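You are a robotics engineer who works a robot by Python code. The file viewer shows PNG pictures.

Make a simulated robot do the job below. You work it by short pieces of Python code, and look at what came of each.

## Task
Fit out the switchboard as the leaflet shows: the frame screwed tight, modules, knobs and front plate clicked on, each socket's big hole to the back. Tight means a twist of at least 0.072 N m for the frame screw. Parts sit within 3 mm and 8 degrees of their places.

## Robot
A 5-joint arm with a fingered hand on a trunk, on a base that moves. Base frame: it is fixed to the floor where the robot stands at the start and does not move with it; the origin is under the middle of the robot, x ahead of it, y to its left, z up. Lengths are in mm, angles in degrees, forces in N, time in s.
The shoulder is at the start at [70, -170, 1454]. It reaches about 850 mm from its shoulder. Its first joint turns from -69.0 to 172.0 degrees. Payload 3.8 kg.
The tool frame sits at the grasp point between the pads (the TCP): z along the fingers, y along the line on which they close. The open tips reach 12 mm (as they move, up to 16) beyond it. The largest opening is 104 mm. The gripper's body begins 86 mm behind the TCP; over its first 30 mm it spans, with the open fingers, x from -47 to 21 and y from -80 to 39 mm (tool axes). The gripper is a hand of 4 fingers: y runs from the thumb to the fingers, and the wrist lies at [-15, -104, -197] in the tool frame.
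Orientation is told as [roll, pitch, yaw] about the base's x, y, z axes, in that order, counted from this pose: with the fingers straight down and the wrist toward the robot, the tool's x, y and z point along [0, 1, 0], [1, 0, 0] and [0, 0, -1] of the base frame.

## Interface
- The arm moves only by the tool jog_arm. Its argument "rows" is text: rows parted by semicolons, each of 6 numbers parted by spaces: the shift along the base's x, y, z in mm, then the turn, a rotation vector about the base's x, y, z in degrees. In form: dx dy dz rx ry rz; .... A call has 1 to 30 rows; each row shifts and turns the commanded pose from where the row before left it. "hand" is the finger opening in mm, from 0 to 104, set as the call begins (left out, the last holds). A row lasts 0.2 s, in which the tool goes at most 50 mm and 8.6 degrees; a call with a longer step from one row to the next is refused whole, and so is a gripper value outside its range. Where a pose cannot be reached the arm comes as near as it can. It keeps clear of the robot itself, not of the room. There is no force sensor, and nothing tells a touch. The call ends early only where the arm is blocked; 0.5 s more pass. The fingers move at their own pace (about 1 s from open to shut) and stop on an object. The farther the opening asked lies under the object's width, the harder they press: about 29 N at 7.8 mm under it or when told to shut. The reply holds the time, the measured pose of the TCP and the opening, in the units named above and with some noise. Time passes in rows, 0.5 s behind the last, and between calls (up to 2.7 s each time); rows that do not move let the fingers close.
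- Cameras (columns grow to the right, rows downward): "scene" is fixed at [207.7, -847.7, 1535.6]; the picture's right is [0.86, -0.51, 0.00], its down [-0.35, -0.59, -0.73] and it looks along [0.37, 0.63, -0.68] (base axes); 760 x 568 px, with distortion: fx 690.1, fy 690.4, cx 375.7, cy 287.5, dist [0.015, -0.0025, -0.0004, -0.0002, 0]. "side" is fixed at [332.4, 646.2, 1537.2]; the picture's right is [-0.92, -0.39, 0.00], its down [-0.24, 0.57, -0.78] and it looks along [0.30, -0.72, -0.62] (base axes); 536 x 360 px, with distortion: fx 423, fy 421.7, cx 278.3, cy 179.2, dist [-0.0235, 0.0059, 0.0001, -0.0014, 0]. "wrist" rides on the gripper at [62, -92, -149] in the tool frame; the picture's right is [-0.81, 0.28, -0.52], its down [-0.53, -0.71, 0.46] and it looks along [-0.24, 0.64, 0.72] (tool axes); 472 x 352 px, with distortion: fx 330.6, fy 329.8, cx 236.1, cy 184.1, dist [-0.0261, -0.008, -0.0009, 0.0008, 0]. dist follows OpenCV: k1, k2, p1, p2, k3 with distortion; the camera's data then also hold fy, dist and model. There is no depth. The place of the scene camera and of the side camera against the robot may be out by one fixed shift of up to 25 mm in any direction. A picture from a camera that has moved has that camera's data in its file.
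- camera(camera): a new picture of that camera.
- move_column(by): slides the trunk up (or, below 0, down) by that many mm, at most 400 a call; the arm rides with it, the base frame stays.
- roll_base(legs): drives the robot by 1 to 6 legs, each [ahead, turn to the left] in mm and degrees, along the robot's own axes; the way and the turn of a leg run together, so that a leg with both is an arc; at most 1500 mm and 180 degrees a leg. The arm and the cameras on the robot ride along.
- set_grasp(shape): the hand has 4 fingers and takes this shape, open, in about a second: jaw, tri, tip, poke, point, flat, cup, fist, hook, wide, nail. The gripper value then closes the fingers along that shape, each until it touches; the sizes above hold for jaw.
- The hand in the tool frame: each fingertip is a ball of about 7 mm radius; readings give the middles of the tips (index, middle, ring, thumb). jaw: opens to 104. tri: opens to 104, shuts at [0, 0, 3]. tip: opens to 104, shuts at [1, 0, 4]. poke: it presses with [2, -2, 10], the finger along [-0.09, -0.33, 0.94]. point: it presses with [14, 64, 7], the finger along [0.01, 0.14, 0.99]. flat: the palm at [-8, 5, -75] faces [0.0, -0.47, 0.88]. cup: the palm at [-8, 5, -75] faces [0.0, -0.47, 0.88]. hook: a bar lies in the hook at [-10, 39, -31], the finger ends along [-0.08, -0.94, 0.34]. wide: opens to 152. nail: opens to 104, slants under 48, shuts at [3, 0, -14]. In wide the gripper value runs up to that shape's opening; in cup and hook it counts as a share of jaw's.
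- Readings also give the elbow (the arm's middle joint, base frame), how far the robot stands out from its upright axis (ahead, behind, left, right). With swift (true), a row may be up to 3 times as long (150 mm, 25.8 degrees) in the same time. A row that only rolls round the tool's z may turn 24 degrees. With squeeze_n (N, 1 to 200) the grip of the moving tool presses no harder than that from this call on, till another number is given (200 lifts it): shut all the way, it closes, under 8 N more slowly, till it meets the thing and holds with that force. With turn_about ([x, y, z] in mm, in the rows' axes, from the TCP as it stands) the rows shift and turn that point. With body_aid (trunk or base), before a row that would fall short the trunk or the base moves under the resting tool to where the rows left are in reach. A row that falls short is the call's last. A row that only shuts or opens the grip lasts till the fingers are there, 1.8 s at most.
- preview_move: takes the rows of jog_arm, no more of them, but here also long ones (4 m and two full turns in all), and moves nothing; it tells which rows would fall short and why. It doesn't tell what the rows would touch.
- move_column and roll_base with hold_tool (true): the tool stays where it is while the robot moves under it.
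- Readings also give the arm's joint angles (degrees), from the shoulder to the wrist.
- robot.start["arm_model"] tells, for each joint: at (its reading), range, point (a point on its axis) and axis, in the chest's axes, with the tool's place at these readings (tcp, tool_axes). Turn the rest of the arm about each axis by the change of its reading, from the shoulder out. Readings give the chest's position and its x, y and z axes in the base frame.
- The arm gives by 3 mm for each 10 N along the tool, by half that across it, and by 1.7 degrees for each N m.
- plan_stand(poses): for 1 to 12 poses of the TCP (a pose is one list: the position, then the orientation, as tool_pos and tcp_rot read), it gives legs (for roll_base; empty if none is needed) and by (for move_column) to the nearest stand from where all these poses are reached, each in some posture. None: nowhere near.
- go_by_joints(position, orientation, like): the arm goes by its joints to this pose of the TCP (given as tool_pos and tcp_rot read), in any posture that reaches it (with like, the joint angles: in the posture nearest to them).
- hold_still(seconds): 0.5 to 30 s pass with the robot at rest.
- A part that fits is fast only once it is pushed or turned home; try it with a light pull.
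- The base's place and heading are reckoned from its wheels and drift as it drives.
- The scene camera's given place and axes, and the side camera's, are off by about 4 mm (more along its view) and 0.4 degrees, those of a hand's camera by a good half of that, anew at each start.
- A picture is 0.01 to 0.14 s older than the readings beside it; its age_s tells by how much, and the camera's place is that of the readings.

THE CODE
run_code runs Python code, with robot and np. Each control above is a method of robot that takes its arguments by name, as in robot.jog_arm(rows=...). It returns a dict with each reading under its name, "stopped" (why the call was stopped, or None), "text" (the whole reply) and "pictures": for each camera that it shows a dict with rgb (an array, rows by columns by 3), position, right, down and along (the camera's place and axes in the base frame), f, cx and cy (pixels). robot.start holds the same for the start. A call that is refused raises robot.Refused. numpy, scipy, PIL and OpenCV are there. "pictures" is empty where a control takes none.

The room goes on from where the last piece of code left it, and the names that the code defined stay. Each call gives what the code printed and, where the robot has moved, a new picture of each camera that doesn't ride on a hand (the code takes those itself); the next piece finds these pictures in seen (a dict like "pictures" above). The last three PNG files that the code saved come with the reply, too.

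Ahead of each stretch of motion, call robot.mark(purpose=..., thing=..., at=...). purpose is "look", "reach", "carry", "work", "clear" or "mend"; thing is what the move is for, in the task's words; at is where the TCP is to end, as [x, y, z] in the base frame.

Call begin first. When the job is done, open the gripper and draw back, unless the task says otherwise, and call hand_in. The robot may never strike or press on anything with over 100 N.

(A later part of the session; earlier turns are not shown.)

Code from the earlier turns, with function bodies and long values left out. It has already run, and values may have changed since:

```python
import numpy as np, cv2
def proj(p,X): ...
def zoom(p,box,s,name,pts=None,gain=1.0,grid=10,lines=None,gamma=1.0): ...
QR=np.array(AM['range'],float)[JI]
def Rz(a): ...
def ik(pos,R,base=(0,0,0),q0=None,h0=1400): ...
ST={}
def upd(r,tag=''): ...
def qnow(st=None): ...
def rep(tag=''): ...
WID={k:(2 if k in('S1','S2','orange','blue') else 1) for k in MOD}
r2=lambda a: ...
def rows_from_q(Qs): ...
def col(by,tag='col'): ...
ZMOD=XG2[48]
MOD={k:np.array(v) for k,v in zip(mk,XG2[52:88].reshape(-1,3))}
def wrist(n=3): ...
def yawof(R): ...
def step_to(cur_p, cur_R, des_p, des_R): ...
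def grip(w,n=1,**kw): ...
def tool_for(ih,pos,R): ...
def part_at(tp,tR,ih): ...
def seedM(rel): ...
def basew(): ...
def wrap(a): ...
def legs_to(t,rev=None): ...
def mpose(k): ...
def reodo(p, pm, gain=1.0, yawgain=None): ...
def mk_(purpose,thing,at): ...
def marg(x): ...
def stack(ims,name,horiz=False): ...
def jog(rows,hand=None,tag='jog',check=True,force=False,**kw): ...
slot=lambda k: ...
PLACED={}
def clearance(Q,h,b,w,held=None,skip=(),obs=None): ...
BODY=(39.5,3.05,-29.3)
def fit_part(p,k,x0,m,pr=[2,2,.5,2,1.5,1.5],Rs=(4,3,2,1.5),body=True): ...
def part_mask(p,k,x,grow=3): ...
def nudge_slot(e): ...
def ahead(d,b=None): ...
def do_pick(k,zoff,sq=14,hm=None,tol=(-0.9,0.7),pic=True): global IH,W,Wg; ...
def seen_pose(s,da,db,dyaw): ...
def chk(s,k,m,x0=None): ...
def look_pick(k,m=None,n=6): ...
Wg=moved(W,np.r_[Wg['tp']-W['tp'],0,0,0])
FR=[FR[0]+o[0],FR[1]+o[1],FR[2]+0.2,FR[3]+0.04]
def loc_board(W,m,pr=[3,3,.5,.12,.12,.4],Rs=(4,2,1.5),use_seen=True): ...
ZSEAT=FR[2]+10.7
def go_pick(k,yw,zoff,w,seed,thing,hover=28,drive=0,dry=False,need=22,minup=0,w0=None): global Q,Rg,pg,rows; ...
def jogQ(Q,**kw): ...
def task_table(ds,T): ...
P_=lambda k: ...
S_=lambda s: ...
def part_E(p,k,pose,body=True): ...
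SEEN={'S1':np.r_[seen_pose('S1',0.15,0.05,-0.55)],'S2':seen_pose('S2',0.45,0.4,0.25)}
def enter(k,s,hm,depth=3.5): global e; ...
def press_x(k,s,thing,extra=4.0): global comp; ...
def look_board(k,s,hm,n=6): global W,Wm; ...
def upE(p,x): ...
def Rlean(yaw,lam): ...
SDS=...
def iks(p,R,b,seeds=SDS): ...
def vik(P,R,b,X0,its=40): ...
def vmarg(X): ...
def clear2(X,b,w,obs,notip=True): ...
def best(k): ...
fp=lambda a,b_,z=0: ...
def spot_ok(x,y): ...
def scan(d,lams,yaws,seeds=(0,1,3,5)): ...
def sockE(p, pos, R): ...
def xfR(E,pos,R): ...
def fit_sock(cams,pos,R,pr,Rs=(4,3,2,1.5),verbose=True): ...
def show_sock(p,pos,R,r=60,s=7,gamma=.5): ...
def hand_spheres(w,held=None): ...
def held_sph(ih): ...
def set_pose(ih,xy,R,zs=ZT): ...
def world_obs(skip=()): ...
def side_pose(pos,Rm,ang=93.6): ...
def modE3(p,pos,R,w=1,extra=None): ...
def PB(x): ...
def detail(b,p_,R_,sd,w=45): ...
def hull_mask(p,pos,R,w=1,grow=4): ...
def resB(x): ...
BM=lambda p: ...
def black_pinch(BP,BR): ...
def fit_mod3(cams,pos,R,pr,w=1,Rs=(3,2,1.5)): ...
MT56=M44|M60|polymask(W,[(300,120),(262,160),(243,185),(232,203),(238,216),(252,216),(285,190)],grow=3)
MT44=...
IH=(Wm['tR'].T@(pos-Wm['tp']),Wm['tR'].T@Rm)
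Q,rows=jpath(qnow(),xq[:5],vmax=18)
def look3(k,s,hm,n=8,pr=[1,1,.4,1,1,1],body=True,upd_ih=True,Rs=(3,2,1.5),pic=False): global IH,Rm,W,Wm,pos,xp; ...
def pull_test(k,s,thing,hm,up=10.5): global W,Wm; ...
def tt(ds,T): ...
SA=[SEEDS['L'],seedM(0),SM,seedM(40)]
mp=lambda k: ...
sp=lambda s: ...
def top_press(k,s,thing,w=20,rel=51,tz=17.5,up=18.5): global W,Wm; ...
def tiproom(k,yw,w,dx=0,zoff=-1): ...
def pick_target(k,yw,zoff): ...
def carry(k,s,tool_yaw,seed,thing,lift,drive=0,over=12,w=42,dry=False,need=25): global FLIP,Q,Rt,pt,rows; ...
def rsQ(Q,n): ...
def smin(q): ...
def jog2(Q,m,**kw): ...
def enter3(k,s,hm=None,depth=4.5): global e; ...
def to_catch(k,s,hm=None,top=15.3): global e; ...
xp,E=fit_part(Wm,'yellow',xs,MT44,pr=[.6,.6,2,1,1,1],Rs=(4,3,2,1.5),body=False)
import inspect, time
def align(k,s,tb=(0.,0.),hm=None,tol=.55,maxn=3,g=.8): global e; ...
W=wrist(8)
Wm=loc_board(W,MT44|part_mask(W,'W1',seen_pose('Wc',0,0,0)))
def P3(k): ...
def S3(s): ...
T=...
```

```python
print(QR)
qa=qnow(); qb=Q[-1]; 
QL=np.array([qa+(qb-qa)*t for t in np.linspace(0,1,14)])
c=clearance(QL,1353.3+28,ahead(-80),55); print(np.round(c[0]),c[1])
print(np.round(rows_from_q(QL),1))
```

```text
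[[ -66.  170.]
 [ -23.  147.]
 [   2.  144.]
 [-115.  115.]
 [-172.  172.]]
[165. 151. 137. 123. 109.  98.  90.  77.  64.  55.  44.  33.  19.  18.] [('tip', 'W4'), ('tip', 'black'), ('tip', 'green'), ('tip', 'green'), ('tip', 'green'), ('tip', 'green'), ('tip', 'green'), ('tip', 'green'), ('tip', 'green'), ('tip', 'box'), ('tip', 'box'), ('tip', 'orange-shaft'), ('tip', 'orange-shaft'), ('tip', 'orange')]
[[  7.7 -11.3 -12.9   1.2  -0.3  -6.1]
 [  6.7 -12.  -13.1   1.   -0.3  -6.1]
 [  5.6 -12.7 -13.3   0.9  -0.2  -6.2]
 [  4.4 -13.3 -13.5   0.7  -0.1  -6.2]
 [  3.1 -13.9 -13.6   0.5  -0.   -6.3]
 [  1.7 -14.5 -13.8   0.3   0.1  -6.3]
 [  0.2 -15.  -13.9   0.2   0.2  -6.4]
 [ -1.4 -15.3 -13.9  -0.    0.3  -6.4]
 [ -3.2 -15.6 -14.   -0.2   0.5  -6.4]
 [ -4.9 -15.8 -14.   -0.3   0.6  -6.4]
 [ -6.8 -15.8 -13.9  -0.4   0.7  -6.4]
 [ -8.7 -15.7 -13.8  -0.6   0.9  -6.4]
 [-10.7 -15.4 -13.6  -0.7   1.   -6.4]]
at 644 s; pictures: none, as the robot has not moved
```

```python
robot.mark(**mk_('clear','white switch',np.r_[slot('Wc')[:2],FR[2]+50]))
grip(55,1,squeeze_n=8)
pg,Rg=pick_target('orange',83.2,-1.0)
col(1353.3+31-ST['chest position'][2])
robot.mark(**mk_('reach','orange dimmer',pg))
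r=upd(robot.roll_base(legs=[[-80.,0]]),'base'); assert not r['stopped'],r['text']
xq,e_=ik(pg,Rg,basew(),qb,1350); print(xq,e_)
qa=qnow(); QL=np.array([qa+(xq[:5]-qa)*t for t in np.linspace(0,1,14)])
c=clearance(QL,ST['chest position'][2],basew(),55); print(np.round(c[0]))
assert c[0].min()>16
jogQ(QL); rep(); look_pick('orange')
```

```text
grip 55 gap 53.8 tips [[0.1, 33.9, 4.2], [-9.1, -4.6, -48.2], [-24.5, -5.8, -56.6], [-0.4, -34.6, 3.2]] t 645.4
[ -59.4   71.9   99.2    4.5   53.5 1353.6] 0.0009661568275138486
[167. 152. 138. 124. 110.  99.  91.  78.  65.  55.  44.  33.  20.  18.]
 t 652.7 tcp [525.8, -367.7, 864.3] [0.1, 0.1, 83.4] gap 54.4 q [-59.4  71.9  99.2   4.5  53.7] h 1384.1 base [  41.9 -371.7   61.6] model err [-0.3 -1.2 -1.1] [-0.1, 0.02, -0.05] 
fit [(74, 73)]
[-0.79, 0.86, -0.86, 0.01, 0.0, -0.01] tcp [ 526.5 -369.4  863.7] [ 0.1  0.1 83.1]
['orange'] off [-1.13, 1.15, 27.81] yaw err -0.13
at 653 s; pictures: scene, side
```

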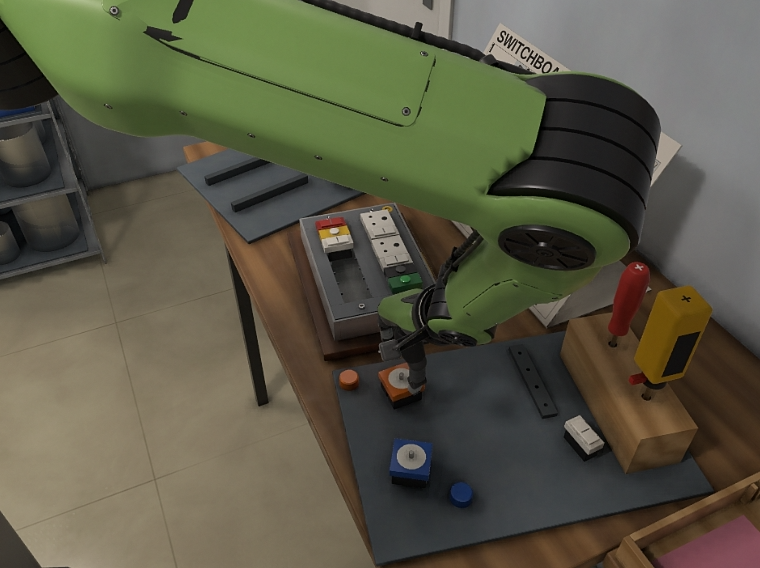

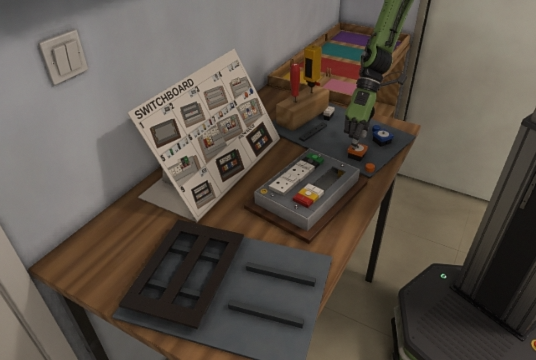

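```python
W=wrist(12); WOR2=W
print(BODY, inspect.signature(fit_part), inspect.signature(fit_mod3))
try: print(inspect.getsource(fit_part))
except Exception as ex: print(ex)
x,E=fit_part(Wm,'orange',mpose('orange'),MT56,pr=[2,2,.12,2,.3,.3])
x9=mpose('orange').copy(); x9[3]+=90
x9,E9=fit_part(Wm,'orange',x9,MT56,pr=[2,2,.12,2,.3,.3])
Wd_=dict(Wm); Wd_['rgb']=W['rgb']
a=zoom(Wd_,(140,180,270,320),7,None,pts=proj(Wd_,E[:,:3]),gamma=.5); b_=zoom(Wd_,(140,180,270,320),7,None,pts=proj(Wd_,E9[:,:3]),gamma=.5)
stack([a,b_],'a.png',True)
zoom(W,(0,0,472,352),2,'b.png',gamma=.6)
```

```text
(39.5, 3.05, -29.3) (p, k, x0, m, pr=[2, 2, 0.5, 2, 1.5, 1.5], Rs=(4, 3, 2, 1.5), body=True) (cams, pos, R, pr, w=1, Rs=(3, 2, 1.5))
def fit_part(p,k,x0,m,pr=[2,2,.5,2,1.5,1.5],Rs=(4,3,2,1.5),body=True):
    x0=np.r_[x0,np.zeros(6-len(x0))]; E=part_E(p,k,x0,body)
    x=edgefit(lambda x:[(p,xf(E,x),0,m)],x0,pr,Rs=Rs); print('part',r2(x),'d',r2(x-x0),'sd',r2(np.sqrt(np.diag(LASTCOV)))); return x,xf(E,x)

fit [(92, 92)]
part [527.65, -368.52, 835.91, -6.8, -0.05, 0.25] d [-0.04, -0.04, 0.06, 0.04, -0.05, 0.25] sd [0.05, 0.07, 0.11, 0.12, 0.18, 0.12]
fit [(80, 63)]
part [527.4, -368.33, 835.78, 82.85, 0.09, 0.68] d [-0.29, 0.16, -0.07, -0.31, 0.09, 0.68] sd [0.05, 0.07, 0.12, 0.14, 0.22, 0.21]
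at 653 s; pictures: a.png, b.png
```

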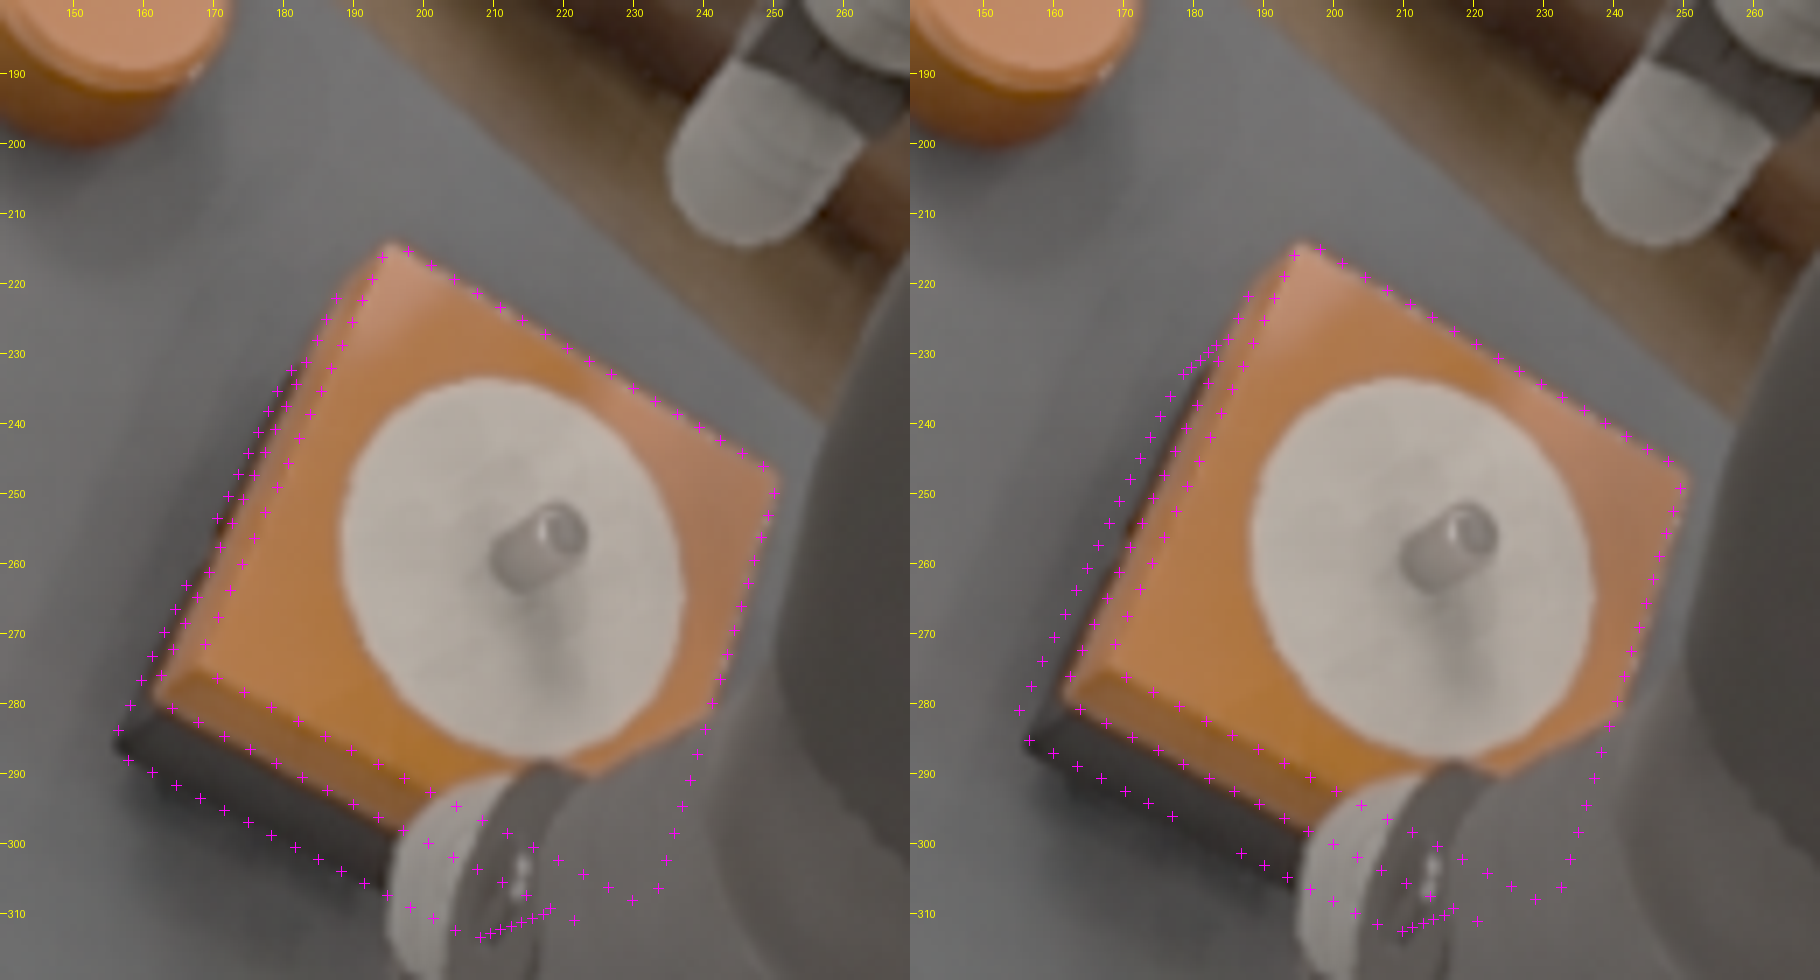

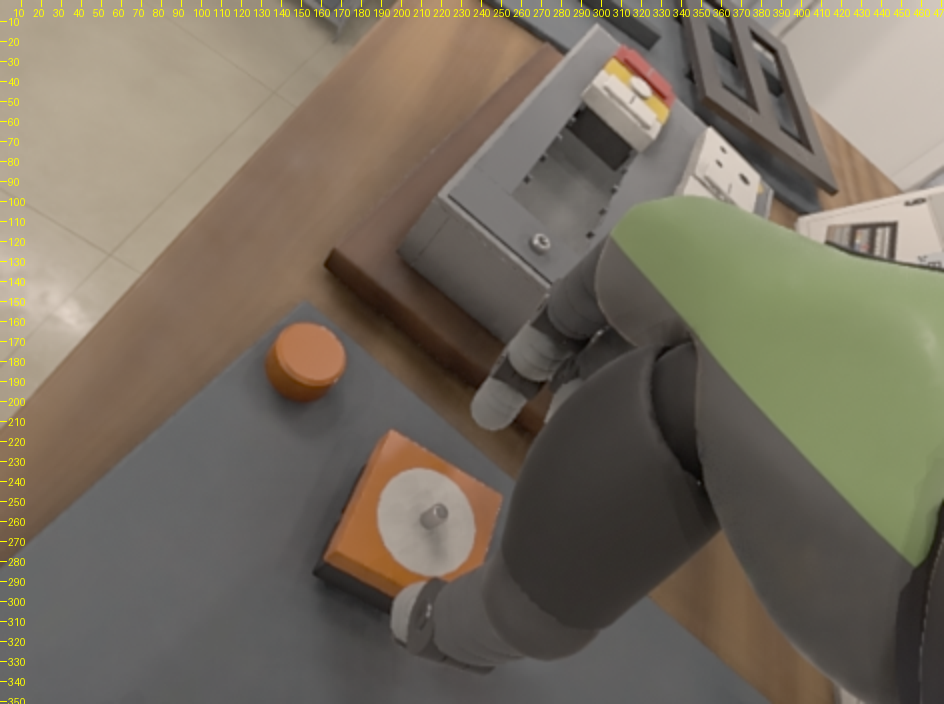

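```python
W=wrist(6); look_pick('orange')
do_pick('orange',-0.8,sq=6,hm=MT44,tol=(-1.2,1.0))
carry('orange','orange',FR[3]+90,[-52,100,116,-18,89],'orange dimmer',20,dry=True)
```

```text
fit [(74, 73)]
[-0.79, 0.85, -0.82, 0.01, 0.01, -0.0] tcp [ 526.5 -369.4  863.7] [ 0.1  0.1 83.1]
['orange'] off [-1.14, 1.17, 27.85] yaw err -0.13
 t 653.7 z 834.4 rot [0.2, 0.2, 83.6] gap 54.4 tips [0.1, 33.9, 4.2] [-9.0, -3.9, -47.2] [-0.4, -34.6, 3.2] trunk 133.0
fit [(46, 43)]
[0.89, 0.56, -0.17, 0.01, -0.03, -0.03] tcp [ 526.2 -368.3  834.3] [ 0.2  0.2 83.2]
off [-1.53, 0.0, -1.59]
grip 0 gap 40.4 tips [[0.4, 26.1, 3.8], [-9.1, -4.5, -49.8], [-24.9, -7.7, -57.9], [0.0, -28.5, 3.2]] t 654.8
fit [(67, 65)]
part [527.57, -368.65, 835.86, -6.08, -0.11, 0.42] d [-0.12, -0.17, 0.02, 0.76, -0.11, 0.42] sd [0.05, 0.08, 0.12, 0.13, 0.18, 0.12]
in hand [-1.43, -0.18, -1.6] yaw in hand 0.68
place [546.61, -209.5, 862.39] [-0.2  0.1 74.6] [ -52.3  100.7  116.9  -19.    89.9 1266.9] 0.0 mg 13.67
plan cost 2.2 viol 0.1 rows 7 maxstep 34 mm 2.4 deg 6.3 joint
   0 [ 526. -368.  856.] tilt 0 [-60.  72.  99.   4.  54.] 24 held table
   1 [ 528. -351.  867.] tilt 1 [-60.  76. 102.   2.  58.] 28 held knoborange
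   2 [ 530. -328.  882.] tilt 2 [-59.  81. 105.  -2.  63.] 36 tip box
   5 [ 540. -246.  939.] tilt 2 [-55.  95. 114. -14.  81.] 52 held green
   6 [ 544. -225.  956.] tilt 1 [-54.  98. 116. -17.  86.] 68 held black
   7 [ 547. -209.  969.] tilt 0 [-52. 101. 117. -19.  90.] 81 held black
at 655 s; pictures: scene, side, v168.png
```

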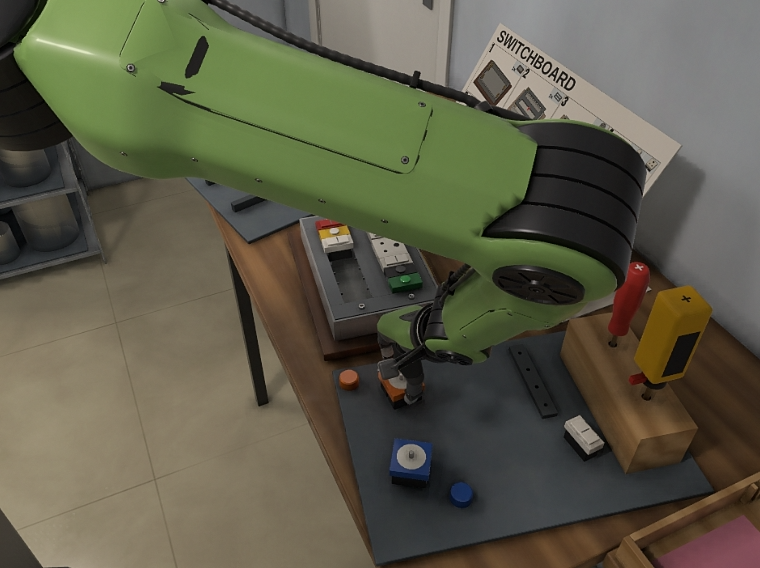

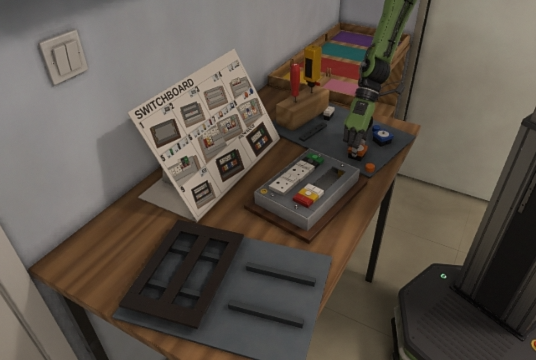

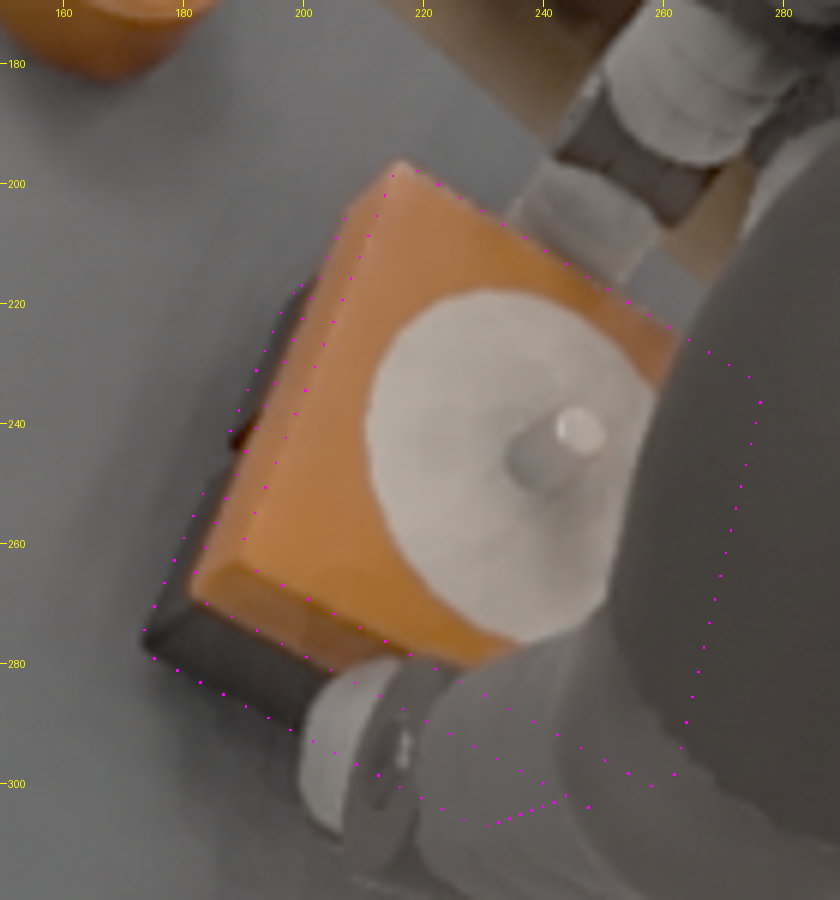

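```python
WOR3=wrist(12); xo=part_at(Wg['tp'],Wg['tR'],IH)
Wv=dict(Wg); Wv['rgb']=WOR3['rgb']
def ring(c,r,n=24): t=np.linspace(0,2*np.pi,n,endpoint=False); return np.c_[c[0]+r*np.cos(t),c[1]+r*np.sin(t),np.full(n,c[2])]
ims=[]
for hz in (9,11,13):
    pts=np.vstack([ring(xo[:3]+[0,0,0.5],3,12),ring(xo[:3]+[0,0,hz],2.3,12),ring(xo[:3]+[0,0,.5],16.5,40)])
    ims.append(zoom(Wv,(205,212,265,280),10,None,pts=proj(Wv,pts),gamma=.6))
stack(ims,'a.png',True)
carry('orange','orange',FR[3]+90,[-52,100,116,-18,89],'orange dimmer',20)
e=look3('orange','orange',MT44,pr=[1,1,.4,2,1,1],pic=True)
```

```text
place [546.61, -209.5, 862.39] [-0.2  0.1 74.6] [ -52.3  100.7  116.9  -19.    89.9 1266.9] 0.0 mg 13.67
tcp [ 547.8 -209.8  968.6] down -75.61594668723751
 t 659.2 tcp [544.6, -208.3, 894.0] [-0.3, -0.1, 75.0] gap 39.4 q [-52.2 100.4 116.8 -18.8  89.7] h 1299.4 base [  40.1 -371.8   61.6] model err [ 0.5 -0.6 -0.9] [-0.01, -0.13, 0.06] 
fit [(14, 13), (134, 128), (0, 0), (0, 0), (0, 0), (1, 0), (4, 2), (0, 0), (0, 0), (0, 0)]
[0.1, 0.51, 0.22, -0.06, -0.05, 0.01] tcp [ 546.3 -209.8  894. ] [-0.3 -0.  74.6]
fit [(82, 53)]
d [-0.29, 0.5, -0.13, -0.96, 2.04, -1.02] sd [0.12, 0.13, 0.28, 0.19, 0.19, 0.18]
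bottom in slot axes [-1.37, -0.49, 12.91] top [-0.5, 0.18, 42.19] yaw -0.99 lean toward a,b [1.69, 1.31]
at 659 s; pictures: scene, side, a.png, v169.png
```

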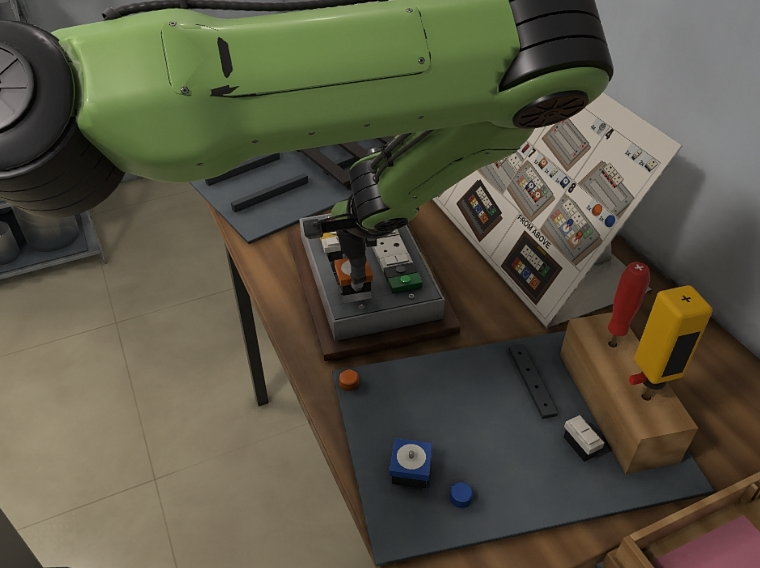

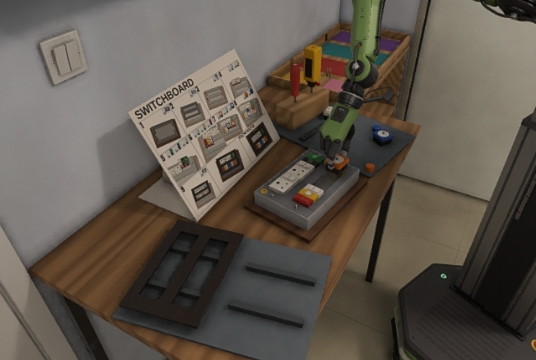

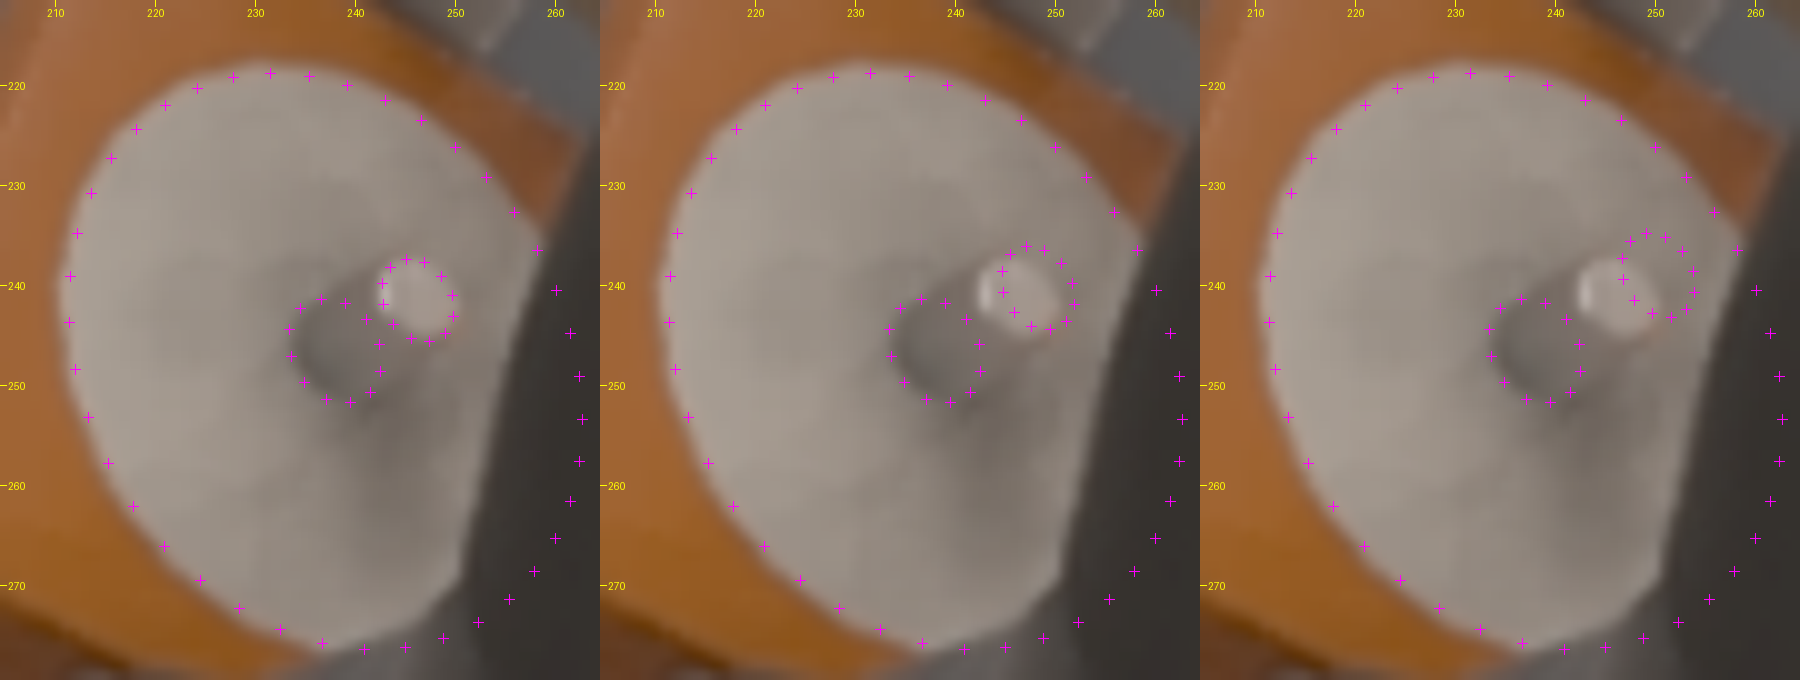

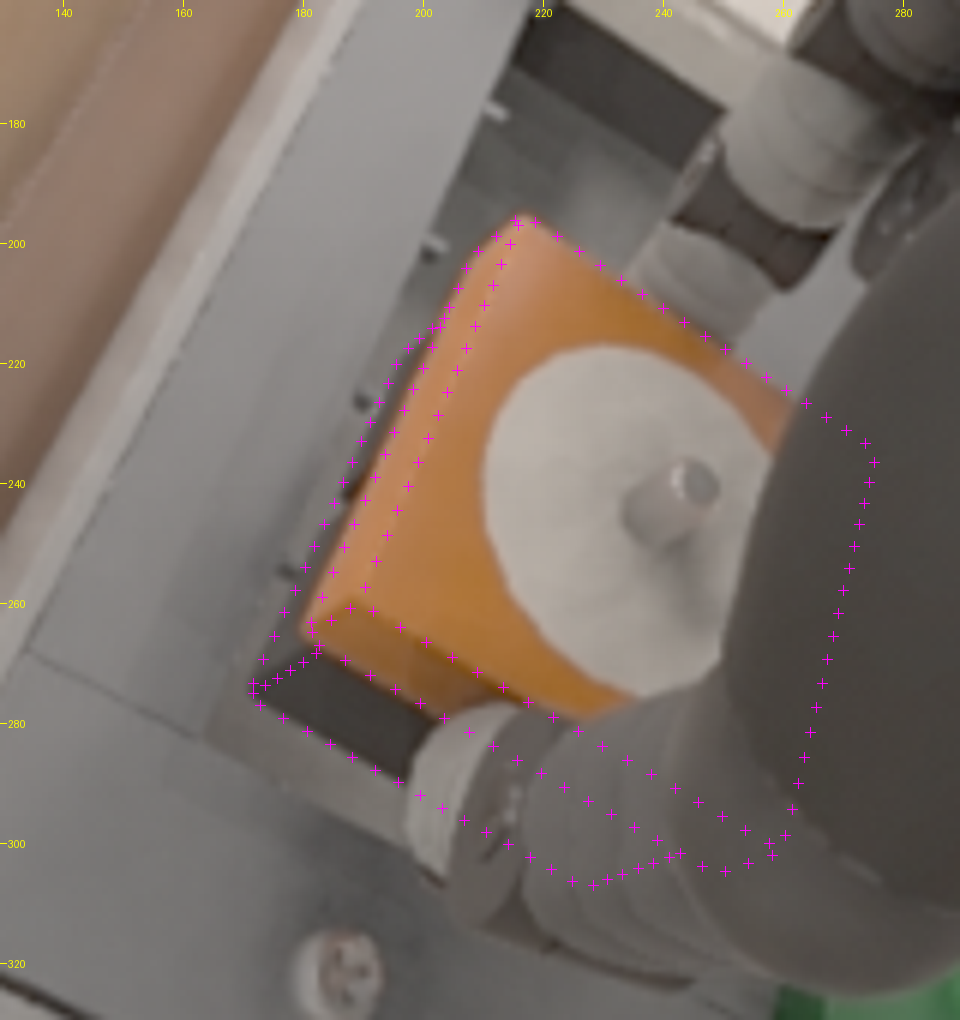

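```python
e=look3('orange','orange',MT44,n=12,pr=[1.5,1.5,1,3,3,3],Rs=(4,3,2,1.5),pic=False)
e=look3('orange','orange',MT44,n=12,pr=[1.5,1.5,1,3,3,3],Rs=(3,2,1.5),pic=True)
print(IH[0], ST['fingertips'])
stack([zoom(p,(150,170,290,320),6,None,gamma=.55) for p in (WOR3,W)],'a.png',True)
```

```text
fit [(14, 13), (134, 128), (0, 0), (0, 0), (0, 0), (1, 0), (4, 3), (0, 0), (0, 0), (0, 0)]
[0.11, 0.51, 0.21, -0.06, -0.05, 0.01] tcp [ 546.3 -209.8  894. ] [-0.3 -0.  74.6]
fit [(83, 67)]
d [-0.22, 0.09, -0.33, -0.13, -0.56, -1.02] sd [0.14, 0.15, 0.37, 0.17, 0.15, 0.12]
bottom in slot axes [-1.36, -0.44, 12.56] top [-0.77, 0.21, 41.85] yaw -2.02 lean toward a,b [1.15, 1.27]
fit [(14, 13), (134, 128), (0, 0), (0, 0), (0, 0), (1, 0), (4, 3), (0, 0), (0, 0), (0, 0)]
[0.1, 0.5, 0.21, -0.06, -0.04, 0.01] tcp [ 546.3 -209.8  894. ] [-0.3 -0.  74.6]
fit [(82, 68)]
d [0.01, 0.02, -0.04, -0.02, -0.02, -0.04] sd [0.15, 0.16, 0.38, 0.17, 0.15, 0.11]
bottom in slot axes [-1.35, -0.44, 12.53] top [-0.77, 0.22, 41.81] yaw -2.06 lean toward a,b [1.12, 1.28]
[-0.9  0.4 -1.1] [[0.4, 26.1, 3.8], [-8.8, -3.3, -57.7], [-25.3, -4.9, -65.8], [1.9, -28.6, 3.9]]
at 659 s; pictures: v170.png, a.png
```

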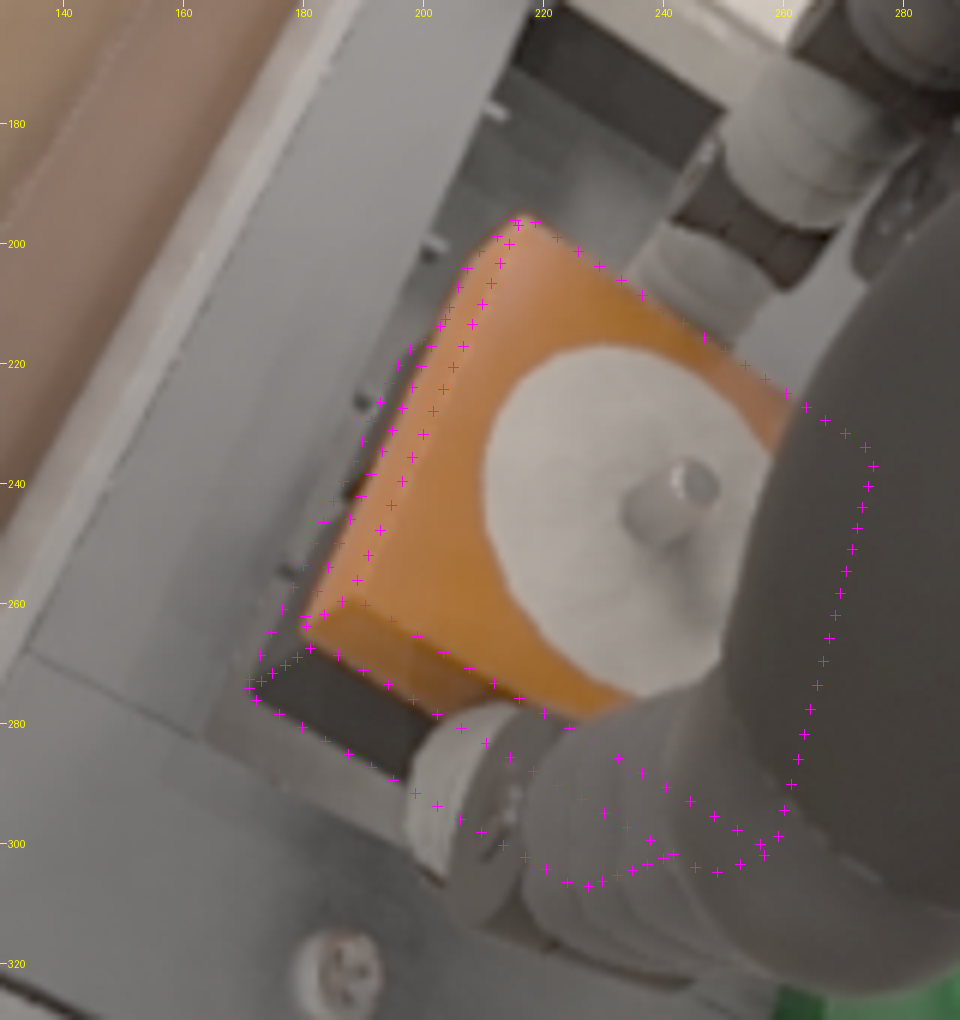

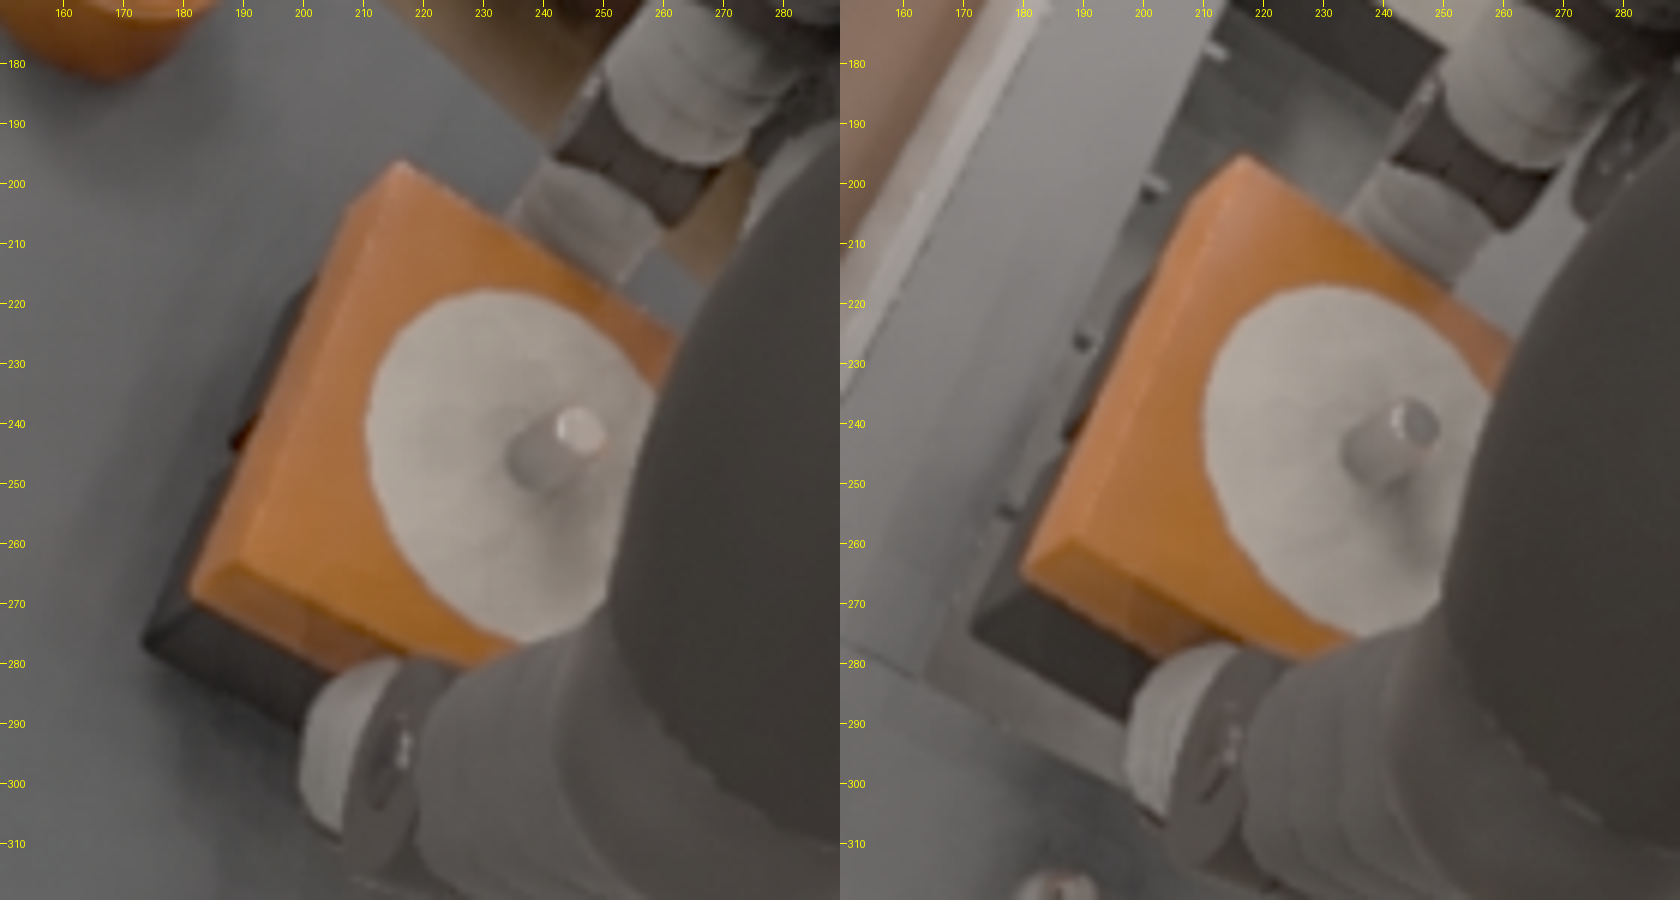

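```python
def square(k,s,tb=(0.,0.),bottom=3.,g=1.0,flip=None):
    # one joint step that sets the held part upright and square over its slot, then the column
    cur_p,cur_R=Wm['tp'],Wm['tR']; pos=np.r_[(slot(s)+Rz(FR[3])@[tb[0],tb[1],0])[:2],FR[2]+29.3+bottom]
    o=[tool_for(IH,pos,Rz(FR[3]+f)) for f in (0,180)]; dp,dR=min(o,key=lambda t:abs(wrap(yawof(t[1])-yawof(cur_R))))
    qa,qb,dh,er=step_to(cur_p,cur_R,dp,dR); q=qnow(); rows=rows_from_q(np.array([q,q+g*(qb-qa)])); print('dq',r2(qb-qa),'dh',r2(dh),'rows',r2(rows),'err',r2(er),'mg',r2(marg(q+qb-qa)))
    return rows,dh
reodo(W,Wm,.6,.2)
rows,dh=square('orange','orange',tb=(0,-0.3))
```

```text
dq [0.98, -2.43, -0.08, 0.67, -4.56] dh -9.08 rows [[0.67, -0.69, -0.43, 0.99, -1.39, 2.06]] err 0.0 mg 14.78
at 659 s; pictures: none, as the robot has not moved
```

```python
robot.mark(**mk_('carry','orange dimmer',np.r_[slot('orange')[:2],FR[2]+16]))
jog(rows); col(dh)
e=look3('orange','orange',MT44,n=10,pr=[.7,.7,.5,1,1,1],pic=True)
```

```text
fit [(10, 10), (127, 100), (0, 0), (0, 0), (0, 0), (3, 1), (3, 2), (0, 0), (0, 0), (0, 0)]
[-1.66, -0.7, 0.28, -0.03, -0.03, -0.01] tcp [ 547.2 -210.4  885. ] [-1.1 -1.3 76.6]
fit [(82, 67)]
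d [0.57, -0.26, 0.01, 0.18, -0.4, 1.54] sd [0.12, 0.14, 0.31, 0.19, 0.15, 0.11]
bottom in slot axes [0.82, -0.13, 3.53] top [0.78, -0.27, 32.83] yaw 1.51 lean toward a,b [-0.08, -0.27]
at 661 s; pictures: scene, side, v171.png
```

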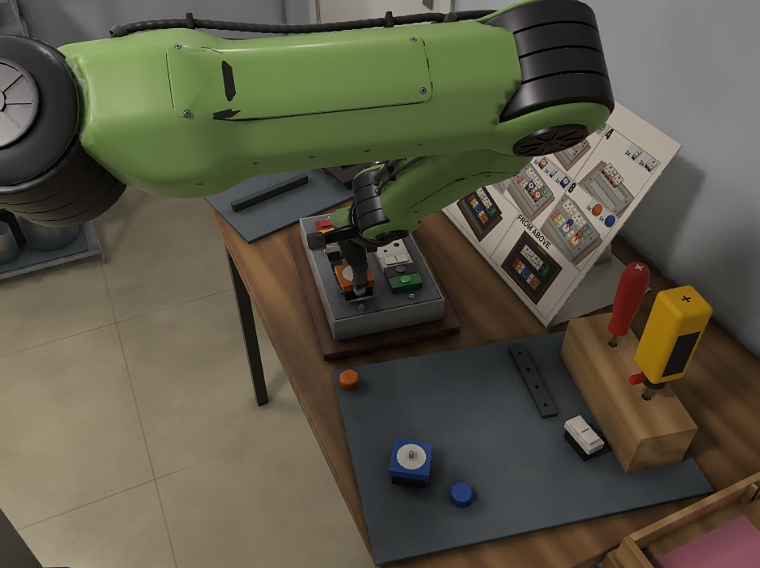

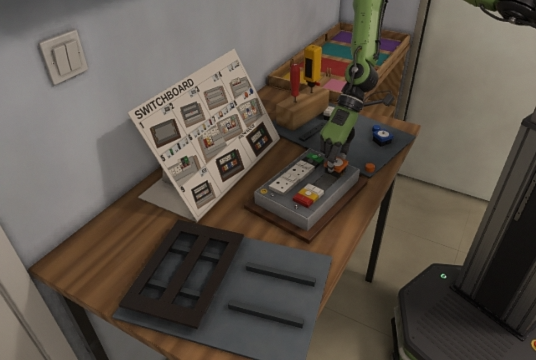

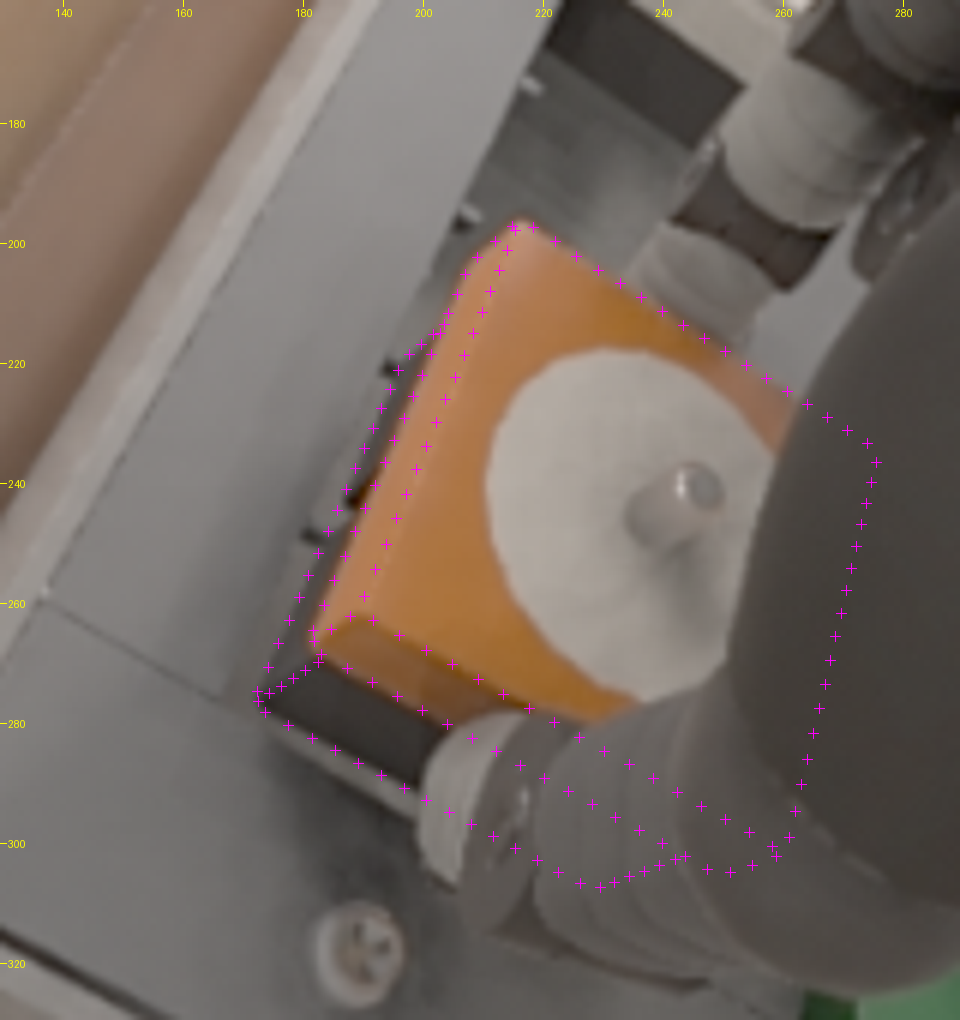

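```python
print(ST['fingertips'])
for i in range(2):
    e=look3('orange','orange',MT44,n=10,pr=[.7,.7,.5,1,1,2],pic=(i==1)); print(W.get('clock'))
r=robot.camera(camera='wrist'); print(r['text'][:500])
```

```text
[[0.4, 26.1, 3.8], [-8.8, -3.3, -57.7], [-25.3, -4.9, -65.8], [-0.1, -28.5, 3.4]]
fit [(10, 10), (136, 126), (0, 0), (0, 0), (0, 0), (2, 0), (4, 2), (0, 0), (0, 0), (0, 0)]
[-1.78, -0.71, 0.3, -0.04, -0.05, -0.05] tcp [ 547.1 -210.4  885. ] [-1.1 -1.3 76.6]
fit [(82, 68)]
d [0.02, 0.03, -0.04, -0.02, -0.01, 0.03] sd [0.13, 0.14, 0.31, 0.19, 0.15, 0.11]
bottom in slot axes [0.74, -0.15, 3.51] top [0.68, -0.28, 32.81] yaw 1.49 lean toward a,b [-0.11, -0.26]
None
fit [(10, 10), (129, 103), (0, 0), (0, 0), (0, 0), (3, 1), (3, 2), (0, 0), (0, 0), (0, 0)]
[-1.75, -0.72, 0.3, -0.04, -0.04, -0.05] tcp [ 547.1 -210.4  885. ] [-1.1 -1.3 76.6]
fit [(83, 66)]
d [0.0, 0.02, -0.01, -0.03, 0.01, 0.0] sd [0.13, 0.15, 0.31, 0.19, 0.15, 0.11]
bottom in slot axes [0.76, -0.13, 3.51] top [0.71, -0.25, 32.81] yaw 1.5 lean toward a,b [-0.11, -0.22]
None
taken
at 661 s; pictures: v172.png
```

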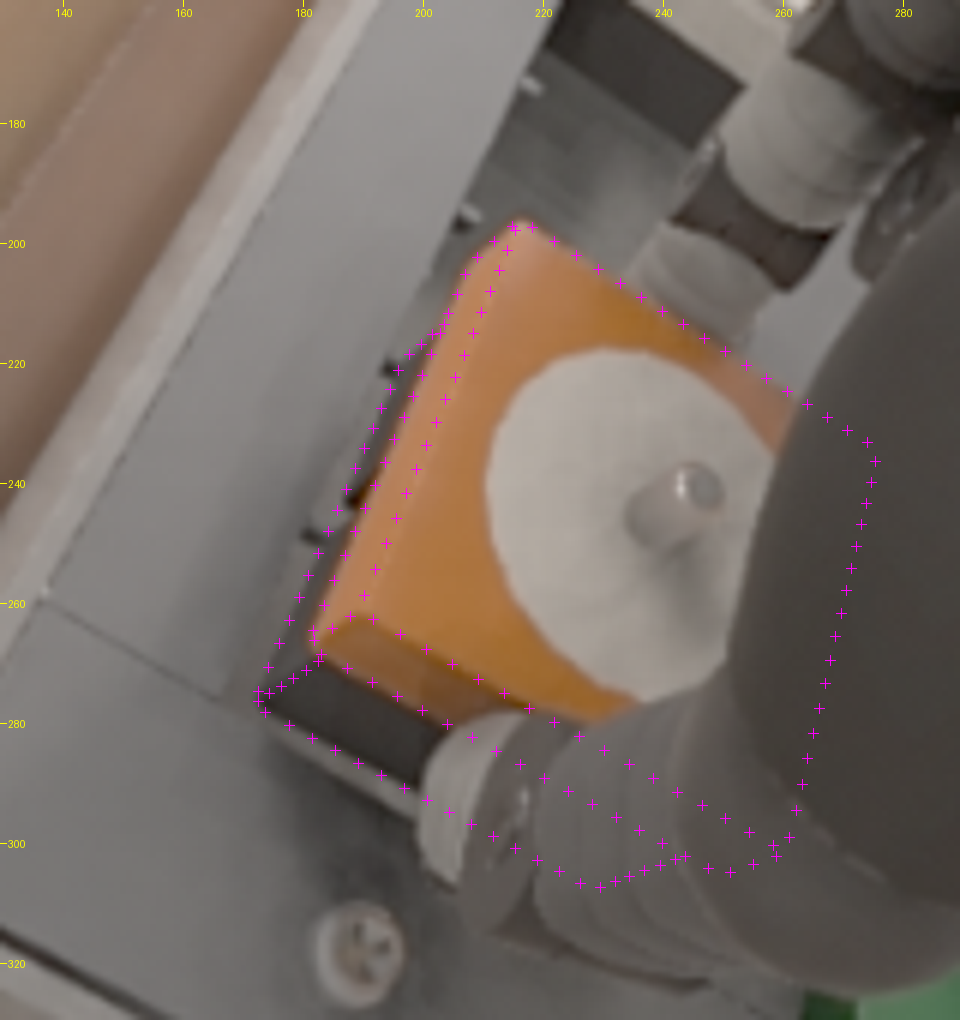

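```python
rows,dh=square('orange','orange',tb=(0,-0.3),g=.75)
jog(rows)
e=look3('orange','orange',MT44,n=8,pr=[.7,.7,.5,1,1,2]); print(ST['fingertips'])
if abs(e[0])<.65 and abs(e[1]+.2)<.7 and abs((xp[3]-FR[3]+90)%180-90)<1.3: print(enter3('orange','orange'))
```

```text
dq [-0.14, 0.37, 0.65, -1.52, 1.59] dh -1.19 rows [[-0.52, 0.13, 0.5, -0.14, 0.12, -1.12]] err 0.0 mg 14.66
fit [(10, 10), (134, 128), (0, 0), (0, 0), (0, 0), (2, 0), (4, 2), (0, 0), (0, 0), (0, 0)]
[-0.98, -0.09, 0.14, 0.03, -0.01, -0.04] tcp [ 547.3 -210.8  885.6] [-1.5 -1.2 75.6]
fit [(80, 67)]
d [-0.06, -0.05, 0.0, 0.23, -0.18, 0.01] sd [0.13, 0.14, 0.32, 0.2, 0.15, 0.12]
bottom in slot axes [1.26, -0.5, 4.12] top [0.95, -0.68, 33.42] yaw 0.53 lean toward a,b [-0.62, -0.36]
[[0.4, 26.1, 3.8], [-8.8, -3.3, -57.7], [-25.3, -4.9, -65.8], [-0.1, -28.5, 3.4]]
at 661 s; pictures: scene, side
```

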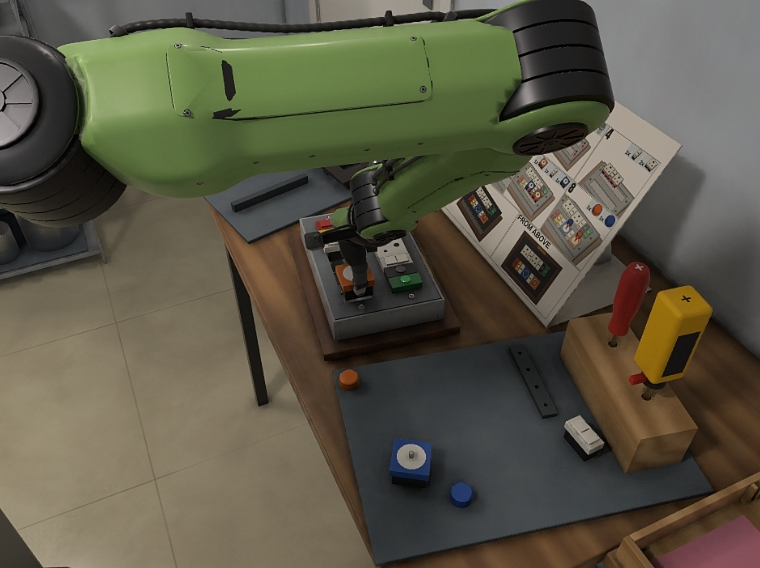

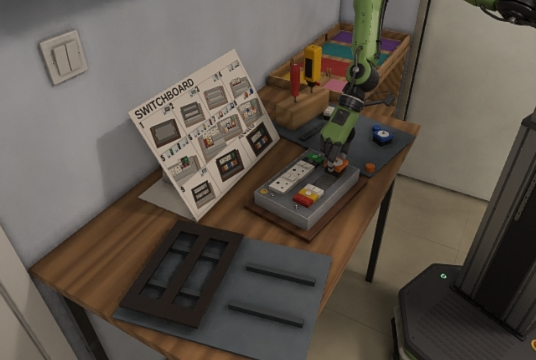

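```python
nudge_slot((e-[0,-.3,0])*.85)
e=look3('orange','orange',MT44,n=8,pr=[.7,.7,.5,1,1,2]); print(ST['fingertips'])
if abs(e[0])<.65 and abs(e[1]+.2)<.7 and abs((xp[3]-FR[3]+90)%180-90)<1.3: print(enter3('orange','orange'))
```

```text
nudge [-0.99, 0.44, 0.0] [[-0.95, 0.4, 0.31, 0.06, 0.09, 0.07]] dz 0.31
fit [(10, 10), (125, 120), (0, 0), (0, 0), (0, 0), (2, 0), (4, 2), (0, 0), (0, 0), (0, 0)]
[-1.08, -0.32, 0.79, -0.02, -0.08, -0.12] tcp [ 546.4 -210.5  885.6] [-1.  -1.3 75.6]
fit [(83, 68)]
d [-0.14, 0.01, 0.01, 0.08, 0.14, -0.33] sd [0.12, 0.14, 0.3, 0.18, 0.15, 0.11]
bottom in slot axes [-0.12, -0.38, 4.14] top [-0.08, -0.62, 33.44] yaw 0.17 lean toward a,b [0.08, -0.47]
[[0.4, 26.1, 3.8], [-8.8, -3.3, -57.7], [-25.3, -4.9, -65.8], [1.4, -28.3, 2.7]]
fit [(10, 10), (122, 115), (0, 0), (0, 0), (0, 0), (3, 0), (4, 2), (0, 0), (0, 0), (0, 0)]
[-0.53, -0.39, 0.74, 0.01, -0.07, -0.16] tcp [ 546.4 -210.   876.5] [-1.  -1.3 75.6]
fit [(59, 53)]
d [-0.09, 0.02, 0.47, -0.46, -0.28, -0.26] sd [0.21, 0.27, 0.49, 0.34, 0.34, 0.15]
bottom in slot axes [-0.18, -0.14, -4.55] top [-0.34, -0.21, 24.75] yaw -0.08 lean toward a,b [-0.32, -0.14]
compression -0.5224150310042432
True
at 662 s; pictures: scene, side, v173.png
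```

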